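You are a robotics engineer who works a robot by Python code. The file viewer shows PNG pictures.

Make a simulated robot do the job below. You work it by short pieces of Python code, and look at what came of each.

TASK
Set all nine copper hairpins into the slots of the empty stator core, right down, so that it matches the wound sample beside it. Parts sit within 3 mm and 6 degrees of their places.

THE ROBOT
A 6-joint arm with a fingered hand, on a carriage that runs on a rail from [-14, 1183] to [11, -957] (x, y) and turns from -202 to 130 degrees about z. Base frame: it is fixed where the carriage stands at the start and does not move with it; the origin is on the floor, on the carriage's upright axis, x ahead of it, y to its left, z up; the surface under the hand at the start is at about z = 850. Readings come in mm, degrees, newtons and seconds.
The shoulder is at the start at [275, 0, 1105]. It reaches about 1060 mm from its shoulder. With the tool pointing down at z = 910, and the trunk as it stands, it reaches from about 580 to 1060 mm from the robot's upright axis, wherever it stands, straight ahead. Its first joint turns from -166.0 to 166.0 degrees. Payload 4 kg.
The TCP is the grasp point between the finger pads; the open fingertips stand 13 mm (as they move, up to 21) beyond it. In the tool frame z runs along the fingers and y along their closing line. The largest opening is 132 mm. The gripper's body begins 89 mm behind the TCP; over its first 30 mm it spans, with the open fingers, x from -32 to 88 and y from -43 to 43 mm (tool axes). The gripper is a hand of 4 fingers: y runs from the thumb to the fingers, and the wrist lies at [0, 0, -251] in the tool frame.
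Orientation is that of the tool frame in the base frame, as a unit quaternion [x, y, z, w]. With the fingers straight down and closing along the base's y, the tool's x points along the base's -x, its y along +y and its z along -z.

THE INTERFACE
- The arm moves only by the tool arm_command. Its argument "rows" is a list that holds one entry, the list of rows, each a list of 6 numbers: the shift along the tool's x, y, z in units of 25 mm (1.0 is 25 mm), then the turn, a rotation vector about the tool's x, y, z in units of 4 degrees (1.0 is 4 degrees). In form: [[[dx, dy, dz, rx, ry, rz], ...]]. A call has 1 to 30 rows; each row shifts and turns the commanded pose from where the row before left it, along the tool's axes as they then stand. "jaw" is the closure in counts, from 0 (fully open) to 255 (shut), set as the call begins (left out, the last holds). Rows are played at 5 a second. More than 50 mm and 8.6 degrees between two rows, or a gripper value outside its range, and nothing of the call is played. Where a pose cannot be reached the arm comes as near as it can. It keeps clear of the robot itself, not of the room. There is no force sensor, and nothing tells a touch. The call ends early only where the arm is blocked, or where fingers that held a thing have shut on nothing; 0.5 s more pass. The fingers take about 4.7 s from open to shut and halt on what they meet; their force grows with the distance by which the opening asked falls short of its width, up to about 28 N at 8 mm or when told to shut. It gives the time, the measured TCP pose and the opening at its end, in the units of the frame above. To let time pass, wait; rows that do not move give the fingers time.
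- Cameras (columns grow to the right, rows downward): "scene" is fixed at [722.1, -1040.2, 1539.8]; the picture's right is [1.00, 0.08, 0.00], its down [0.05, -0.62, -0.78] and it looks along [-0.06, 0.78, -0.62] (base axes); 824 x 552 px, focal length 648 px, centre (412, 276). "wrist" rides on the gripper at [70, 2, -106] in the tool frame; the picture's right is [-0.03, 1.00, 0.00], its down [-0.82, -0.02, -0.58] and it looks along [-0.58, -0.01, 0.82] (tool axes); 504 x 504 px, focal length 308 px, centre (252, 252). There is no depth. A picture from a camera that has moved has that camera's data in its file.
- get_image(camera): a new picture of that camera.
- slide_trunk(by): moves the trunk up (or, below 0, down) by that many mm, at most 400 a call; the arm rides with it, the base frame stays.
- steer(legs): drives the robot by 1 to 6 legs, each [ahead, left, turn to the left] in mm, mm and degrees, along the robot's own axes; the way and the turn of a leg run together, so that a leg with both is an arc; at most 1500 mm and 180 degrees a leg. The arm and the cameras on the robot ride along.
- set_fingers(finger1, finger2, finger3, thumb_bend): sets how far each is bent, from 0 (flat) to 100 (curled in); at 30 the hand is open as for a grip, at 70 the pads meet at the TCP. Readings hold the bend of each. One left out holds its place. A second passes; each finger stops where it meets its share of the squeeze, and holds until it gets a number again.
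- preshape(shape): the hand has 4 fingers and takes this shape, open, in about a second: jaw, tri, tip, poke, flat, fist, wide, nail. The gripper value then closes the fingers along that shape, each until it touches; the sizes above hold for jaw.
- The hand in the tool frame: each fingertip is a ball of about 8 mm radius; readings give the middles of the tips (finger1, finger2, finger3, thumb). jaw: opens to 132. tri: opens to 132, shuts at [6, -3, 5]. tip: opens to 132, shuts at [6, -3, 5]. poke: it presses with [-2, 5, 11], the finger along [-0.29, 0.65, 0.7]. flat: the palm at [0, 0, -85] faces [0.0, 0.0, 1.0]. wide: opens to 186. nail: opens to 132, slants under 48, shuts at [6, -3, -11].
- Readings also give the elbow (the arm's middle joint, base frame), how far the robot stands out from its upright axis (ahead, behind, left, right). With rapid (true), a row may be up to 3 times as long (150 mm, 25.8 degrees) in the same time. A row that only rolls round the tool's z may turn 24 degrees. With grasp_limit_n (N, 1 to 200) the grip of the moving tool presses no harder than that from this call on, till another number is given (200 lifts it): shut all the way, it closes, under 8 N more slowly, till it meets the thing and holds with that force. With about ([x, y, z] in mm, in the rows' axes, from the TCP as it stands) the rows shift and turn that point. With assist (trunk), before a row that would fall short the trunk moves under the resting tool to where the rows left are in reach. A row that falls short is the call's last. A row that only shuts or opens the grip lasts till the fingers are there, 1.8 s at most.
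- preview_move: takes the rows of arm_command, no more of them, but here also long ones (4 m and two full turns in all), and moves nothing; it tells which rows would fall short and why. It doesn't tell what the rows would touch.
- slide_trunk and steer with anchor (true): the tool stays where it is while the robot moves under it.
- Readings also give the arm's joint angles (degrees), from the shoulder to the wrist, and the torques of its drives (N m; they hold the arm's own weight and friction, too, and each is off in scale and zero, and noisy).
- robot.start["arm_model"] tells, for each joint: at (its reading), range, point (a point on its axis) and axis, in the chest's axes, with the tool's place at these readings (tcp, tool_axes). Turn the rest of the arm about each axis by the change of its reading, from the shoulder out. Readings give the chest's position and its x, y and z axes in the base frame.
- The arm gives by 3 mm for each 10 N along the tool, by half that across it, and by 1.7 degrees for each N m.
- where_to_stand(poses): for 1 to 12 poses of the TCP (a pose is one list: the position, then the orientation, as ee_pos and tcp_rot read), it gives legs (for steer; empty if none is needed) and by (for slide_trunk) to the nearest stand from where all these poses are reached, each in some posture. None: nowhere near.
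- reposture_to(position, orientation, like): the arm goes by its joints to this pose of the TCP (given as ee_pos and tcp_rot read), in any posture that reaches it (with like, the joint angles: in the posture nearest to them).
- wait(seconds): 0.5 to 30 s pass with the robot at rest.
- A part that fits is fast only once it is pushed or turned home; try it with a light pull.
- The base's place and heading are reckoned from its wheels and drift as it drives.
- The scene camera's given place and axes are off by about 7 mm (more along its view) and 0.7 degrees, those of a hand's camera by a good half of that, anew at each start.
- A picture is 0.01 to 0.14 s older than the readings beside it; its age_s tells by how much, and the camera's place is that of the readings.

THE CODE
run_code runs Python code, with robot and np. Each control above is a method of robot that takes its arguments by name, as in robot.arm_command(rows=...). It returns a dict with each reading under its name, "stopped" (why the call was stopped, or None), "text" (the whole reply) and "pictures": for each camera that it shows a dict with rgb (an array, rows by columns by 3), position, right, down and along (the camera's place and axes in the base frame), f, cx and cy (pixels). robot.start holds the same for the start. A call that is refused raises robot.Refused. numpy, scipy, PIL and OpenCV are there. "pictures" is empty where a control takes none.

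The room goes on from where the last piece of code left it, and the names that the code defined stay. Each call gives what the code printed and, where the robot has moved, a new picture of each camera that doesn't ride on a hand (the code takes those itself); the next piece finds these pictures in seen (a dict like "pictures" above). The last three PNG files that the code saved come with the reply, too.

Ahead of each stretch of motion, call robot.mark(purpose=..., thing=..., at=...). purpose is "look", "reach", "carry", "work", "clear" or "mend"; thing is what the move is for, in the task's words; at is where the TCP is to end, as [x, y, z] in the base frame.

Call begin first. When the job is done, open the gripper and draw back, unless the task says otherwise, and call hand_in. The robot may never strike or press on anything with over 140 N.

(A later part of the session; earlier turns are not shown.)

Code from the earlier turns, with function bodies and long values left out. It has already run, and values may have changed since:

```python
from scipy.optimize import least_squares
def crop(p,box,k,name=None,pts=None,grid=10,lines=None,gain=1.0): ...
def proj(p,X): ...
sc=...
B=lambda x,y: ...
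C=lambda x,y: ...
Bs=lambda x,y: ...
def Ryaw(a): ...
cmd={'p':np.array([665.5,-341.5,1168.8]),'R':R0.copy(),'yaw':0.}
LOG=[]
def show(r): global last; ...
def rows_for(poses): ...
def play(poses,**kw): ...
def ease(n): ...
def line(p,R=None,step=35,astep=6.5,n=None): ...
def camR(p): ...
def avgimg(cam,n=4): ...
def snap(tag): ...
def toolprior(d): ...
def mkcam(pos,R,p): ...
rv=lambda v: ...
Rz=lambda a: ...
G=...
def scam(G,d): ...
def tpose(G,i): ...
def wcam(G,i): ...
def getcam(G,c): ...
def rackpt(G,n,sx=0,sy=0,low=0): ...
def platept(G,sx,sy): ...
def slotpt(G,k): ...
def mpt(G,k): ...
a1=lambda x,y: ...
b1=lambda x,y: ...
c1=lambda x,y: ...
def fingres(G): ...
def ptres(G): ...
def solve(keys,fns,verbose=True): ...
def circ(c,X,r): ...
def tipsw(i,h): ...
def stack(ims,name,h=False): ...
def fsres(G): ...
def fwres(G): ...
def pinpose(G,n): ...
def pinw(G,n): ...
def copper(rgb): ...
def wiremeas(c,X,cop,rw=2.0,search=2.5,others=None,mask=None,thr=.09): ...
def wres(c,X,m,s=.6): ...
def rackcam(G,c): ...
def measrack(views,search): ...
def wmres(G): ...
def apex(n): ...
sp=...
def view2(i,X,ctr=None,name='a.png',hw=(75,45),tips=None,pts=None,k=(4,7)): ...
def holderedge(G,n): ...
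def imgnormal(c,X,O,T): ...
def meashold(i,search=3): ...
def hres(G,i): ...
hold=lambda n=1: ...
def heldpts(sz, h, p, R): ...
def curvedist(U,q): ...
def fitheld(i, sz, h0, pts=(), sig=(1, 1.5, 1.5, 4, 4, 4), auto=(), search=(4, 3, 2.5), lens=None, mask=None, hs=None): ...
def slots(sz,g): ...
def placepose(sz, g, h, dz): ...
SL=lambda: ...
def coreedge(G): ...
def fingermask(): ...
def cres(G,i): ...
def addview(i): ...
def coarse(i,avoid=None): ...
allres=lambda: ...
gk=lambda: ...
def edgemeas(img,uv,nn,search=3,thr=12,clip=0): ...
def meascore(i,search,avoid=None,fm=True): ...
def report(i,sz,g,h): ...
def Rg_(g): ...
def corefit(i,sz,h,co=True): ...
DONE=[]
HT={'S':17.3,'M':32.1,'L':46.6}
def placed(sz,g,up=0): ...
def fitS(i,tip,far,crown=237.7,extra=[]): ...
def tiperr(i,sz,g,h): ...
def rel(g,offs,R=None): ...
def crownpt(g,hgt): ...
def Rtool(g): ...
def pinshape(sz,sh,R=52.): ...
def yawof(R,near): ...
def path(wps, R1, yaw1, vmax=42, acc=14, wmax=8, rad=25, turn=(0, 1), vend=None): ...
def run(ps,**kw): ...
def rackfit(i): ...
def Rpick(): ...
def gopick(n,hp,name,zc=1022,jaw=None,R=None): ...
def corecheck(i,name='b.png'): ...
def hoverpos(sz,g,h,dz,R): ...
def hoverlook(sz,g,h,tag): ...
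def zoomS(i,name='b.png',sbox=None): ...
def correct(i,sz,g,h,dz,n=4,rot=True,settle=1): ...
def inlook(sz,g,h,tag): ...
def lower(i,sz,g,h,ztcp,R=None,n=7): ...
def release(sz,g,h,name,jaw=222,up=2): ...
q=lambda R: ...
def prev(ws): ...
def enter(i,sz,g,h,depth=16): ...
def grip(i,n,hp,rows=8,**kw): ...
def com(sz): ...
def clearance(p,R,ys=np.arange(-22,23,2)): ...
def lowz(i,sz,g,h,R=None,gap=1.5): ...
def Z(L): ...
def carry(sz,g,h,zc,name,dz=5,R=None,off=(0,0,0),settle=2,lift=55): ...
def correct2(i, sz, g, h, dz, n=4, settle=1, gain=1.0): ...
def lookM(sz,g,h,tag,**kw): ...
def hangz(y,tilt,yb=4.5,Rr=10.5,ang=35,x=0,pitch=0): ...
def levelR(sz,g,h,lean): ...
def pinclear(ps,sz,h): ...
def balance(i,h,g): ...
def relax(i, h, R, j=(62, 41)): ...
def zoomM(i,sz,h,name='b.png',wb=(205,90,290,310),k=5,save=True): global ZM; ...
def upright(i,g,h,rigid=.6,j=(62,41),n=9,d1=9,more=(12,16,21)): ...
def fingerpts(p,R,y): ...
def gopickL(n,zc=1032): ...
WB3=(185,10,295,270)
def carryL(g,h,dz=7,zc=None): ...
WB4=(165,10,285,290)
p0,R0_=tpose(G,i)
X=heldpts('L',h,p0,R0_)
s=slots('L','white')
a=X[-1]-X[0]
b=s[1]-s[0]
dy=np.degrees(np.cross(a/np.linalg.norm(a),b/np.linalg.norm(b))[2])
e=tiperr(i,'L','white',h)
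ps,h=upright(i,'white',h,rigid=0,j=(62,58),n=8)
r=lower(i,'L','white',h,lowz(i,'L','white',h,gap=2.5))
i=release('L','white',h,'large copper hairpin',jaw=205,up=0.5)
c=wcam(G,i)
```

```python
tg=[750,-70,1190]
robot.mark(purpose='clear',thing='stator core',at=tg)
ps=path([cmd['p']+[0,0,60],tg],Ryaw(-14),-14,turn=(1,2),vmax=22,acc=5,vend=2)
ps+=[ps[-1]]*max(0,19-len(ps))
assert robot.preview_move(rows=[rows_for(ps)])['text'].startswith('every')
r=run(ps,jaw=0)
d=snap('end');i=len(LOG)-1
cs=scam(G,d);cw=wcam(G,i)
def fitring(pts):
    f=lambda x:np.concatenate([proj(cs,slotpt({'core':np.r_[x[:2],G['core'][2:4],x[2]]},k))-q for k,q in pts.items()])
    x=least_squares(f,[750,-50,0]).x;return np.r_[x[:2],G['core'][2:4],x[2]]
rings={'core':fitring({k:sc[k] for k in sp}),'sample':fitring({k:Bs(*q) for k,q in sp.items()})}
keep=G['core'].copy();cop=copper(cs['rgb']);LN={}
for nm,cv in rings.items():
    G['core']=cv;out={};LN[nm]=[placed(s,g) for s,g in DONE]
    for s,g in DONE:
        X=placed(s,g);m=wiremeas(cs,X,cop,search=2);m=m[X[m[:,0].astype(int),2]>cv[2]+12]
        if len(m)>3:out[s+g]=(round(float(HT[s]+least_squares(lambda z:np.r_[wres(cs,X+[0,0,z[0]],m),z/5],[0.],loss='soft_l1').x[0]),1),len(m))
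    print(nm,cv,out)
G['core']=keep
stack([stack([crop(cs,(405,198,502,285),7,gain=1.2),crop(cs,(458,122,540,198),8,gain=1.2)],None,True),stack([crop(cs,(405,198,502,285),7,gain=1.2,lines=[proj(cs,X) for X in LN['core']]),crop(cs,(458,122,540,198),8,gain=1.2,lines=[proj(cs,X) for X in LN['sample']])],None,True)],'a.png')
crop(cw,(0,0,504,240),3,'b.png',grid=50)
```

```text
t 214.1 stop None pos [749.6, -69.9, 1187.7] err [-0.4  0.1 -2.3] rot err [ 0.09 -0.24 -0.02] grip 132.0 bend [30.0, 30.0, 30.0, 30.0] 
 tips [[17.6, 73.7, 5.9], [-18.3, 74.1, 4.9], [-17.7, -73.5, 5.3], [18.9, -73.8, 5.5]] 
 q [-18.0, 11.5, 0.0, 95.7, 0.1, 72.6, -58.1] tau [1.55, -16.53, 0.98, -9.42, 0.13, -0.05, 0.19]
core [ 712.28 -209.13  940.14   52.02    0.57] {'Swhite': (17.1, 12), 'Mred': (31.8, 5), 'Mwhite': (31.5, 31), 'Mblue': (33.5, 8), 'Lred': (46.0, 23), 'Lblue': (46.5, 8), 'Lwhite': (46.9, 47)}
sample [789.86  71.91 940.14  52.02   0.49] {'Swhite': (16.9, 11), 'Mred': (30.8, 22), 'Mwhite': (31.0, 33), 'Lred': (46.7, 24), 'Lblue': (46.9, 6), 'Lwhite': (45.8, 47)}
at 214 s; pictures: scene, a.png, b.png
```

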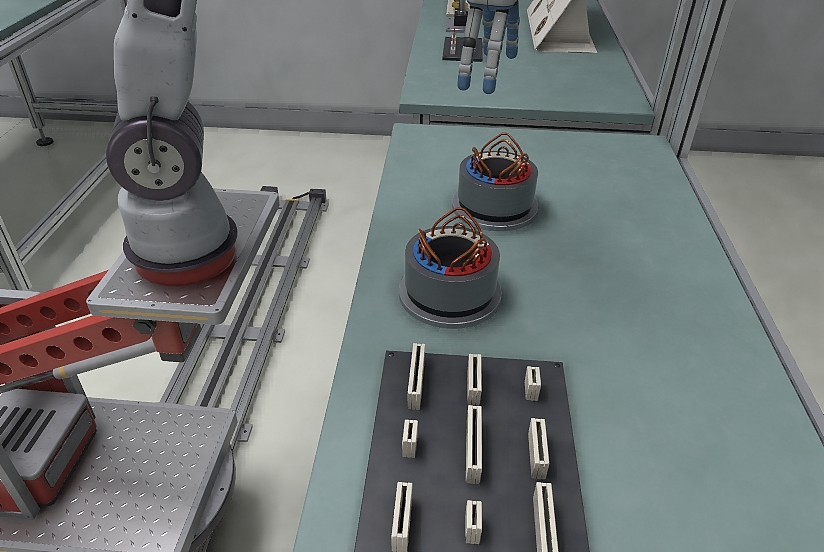

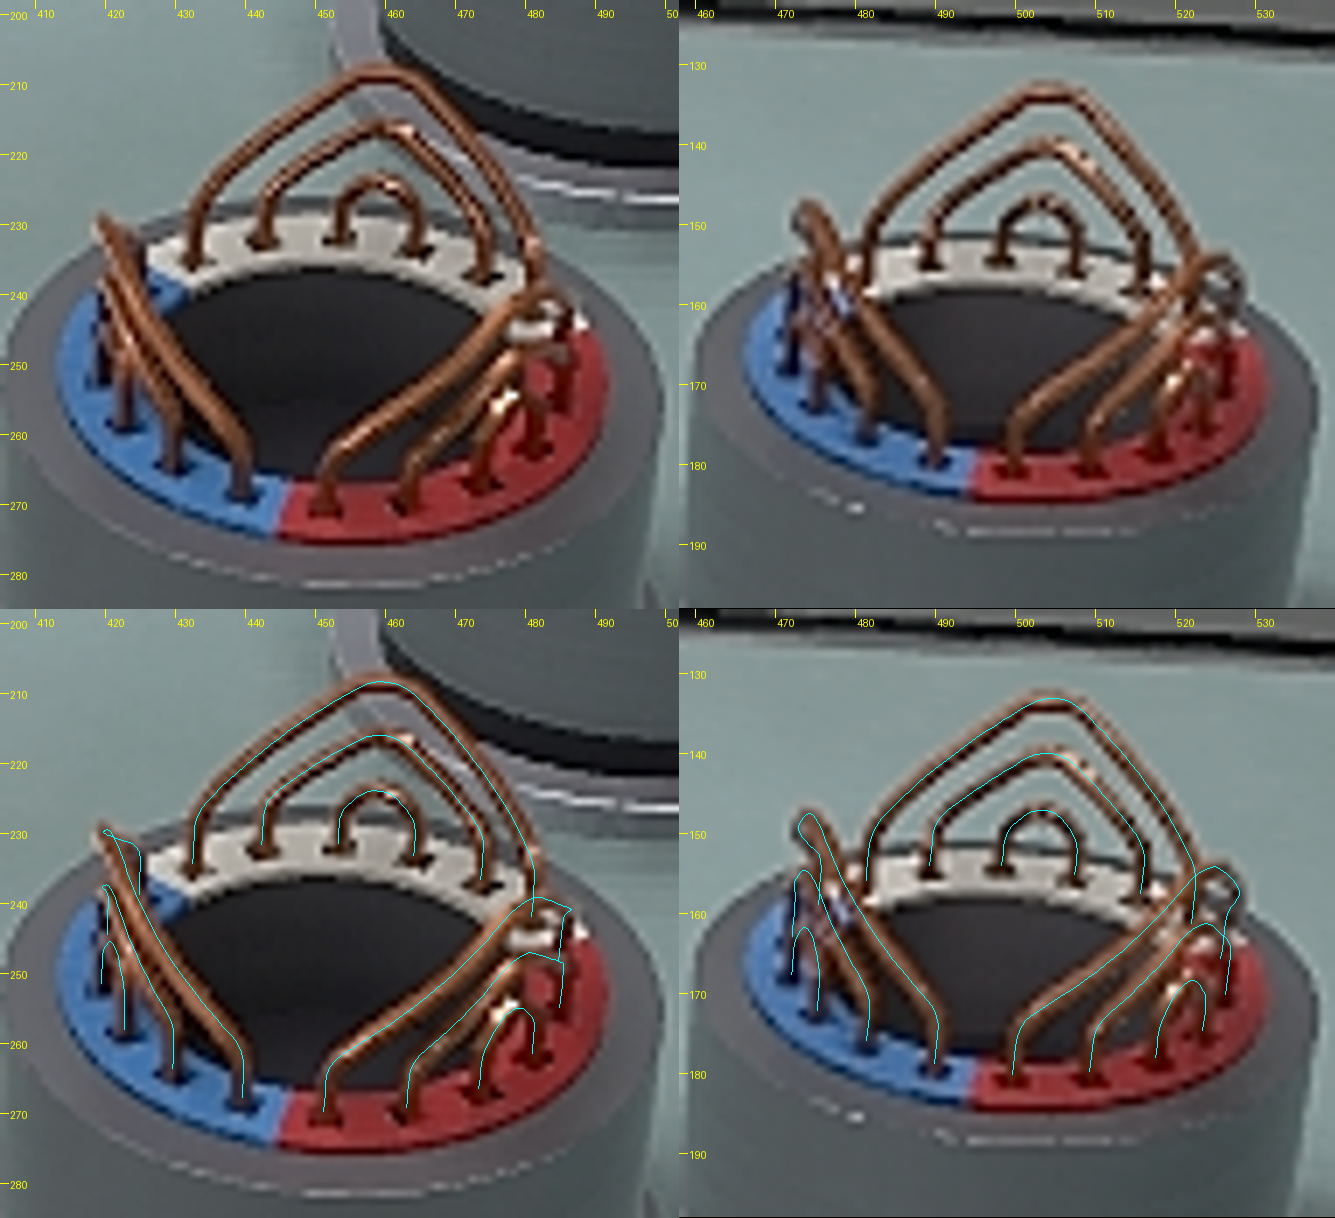

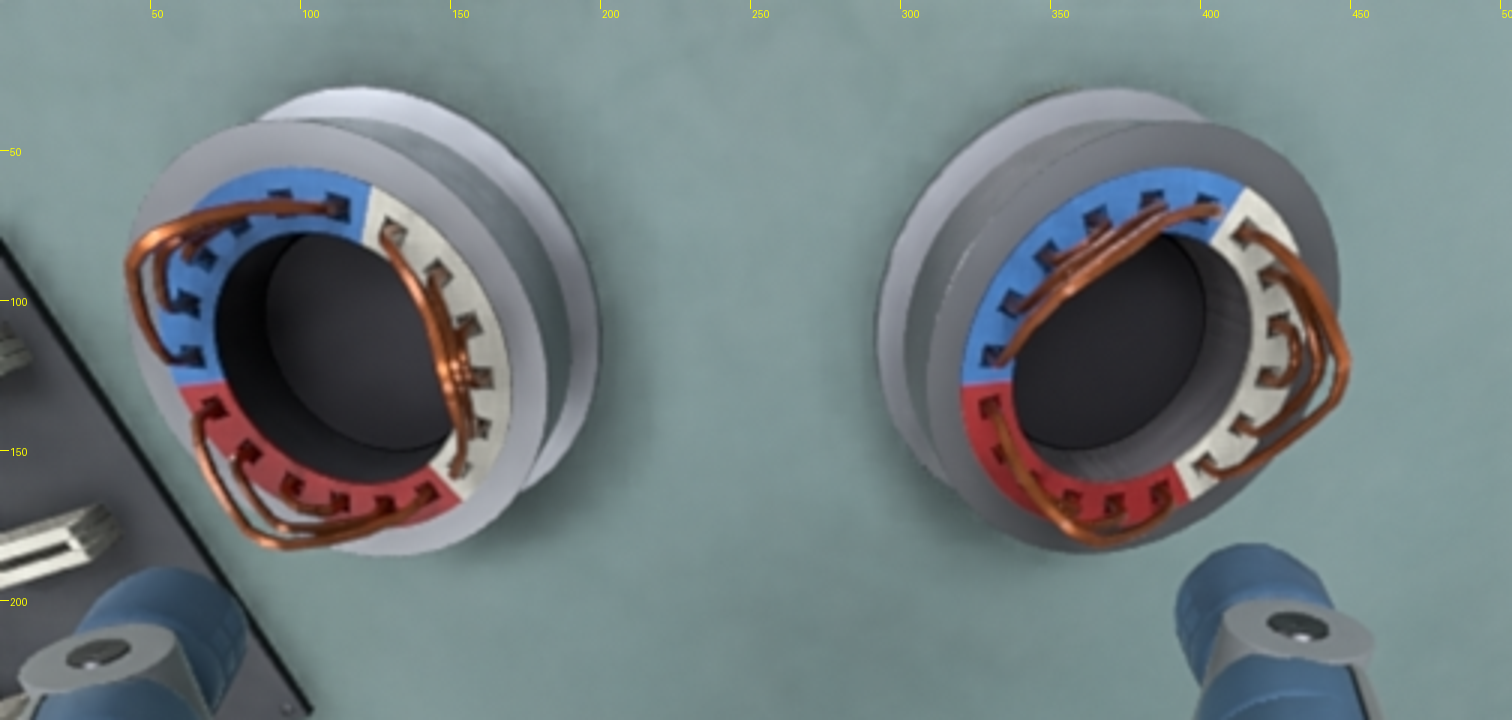

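Request:
hand_in()

```text
Handed in.
```

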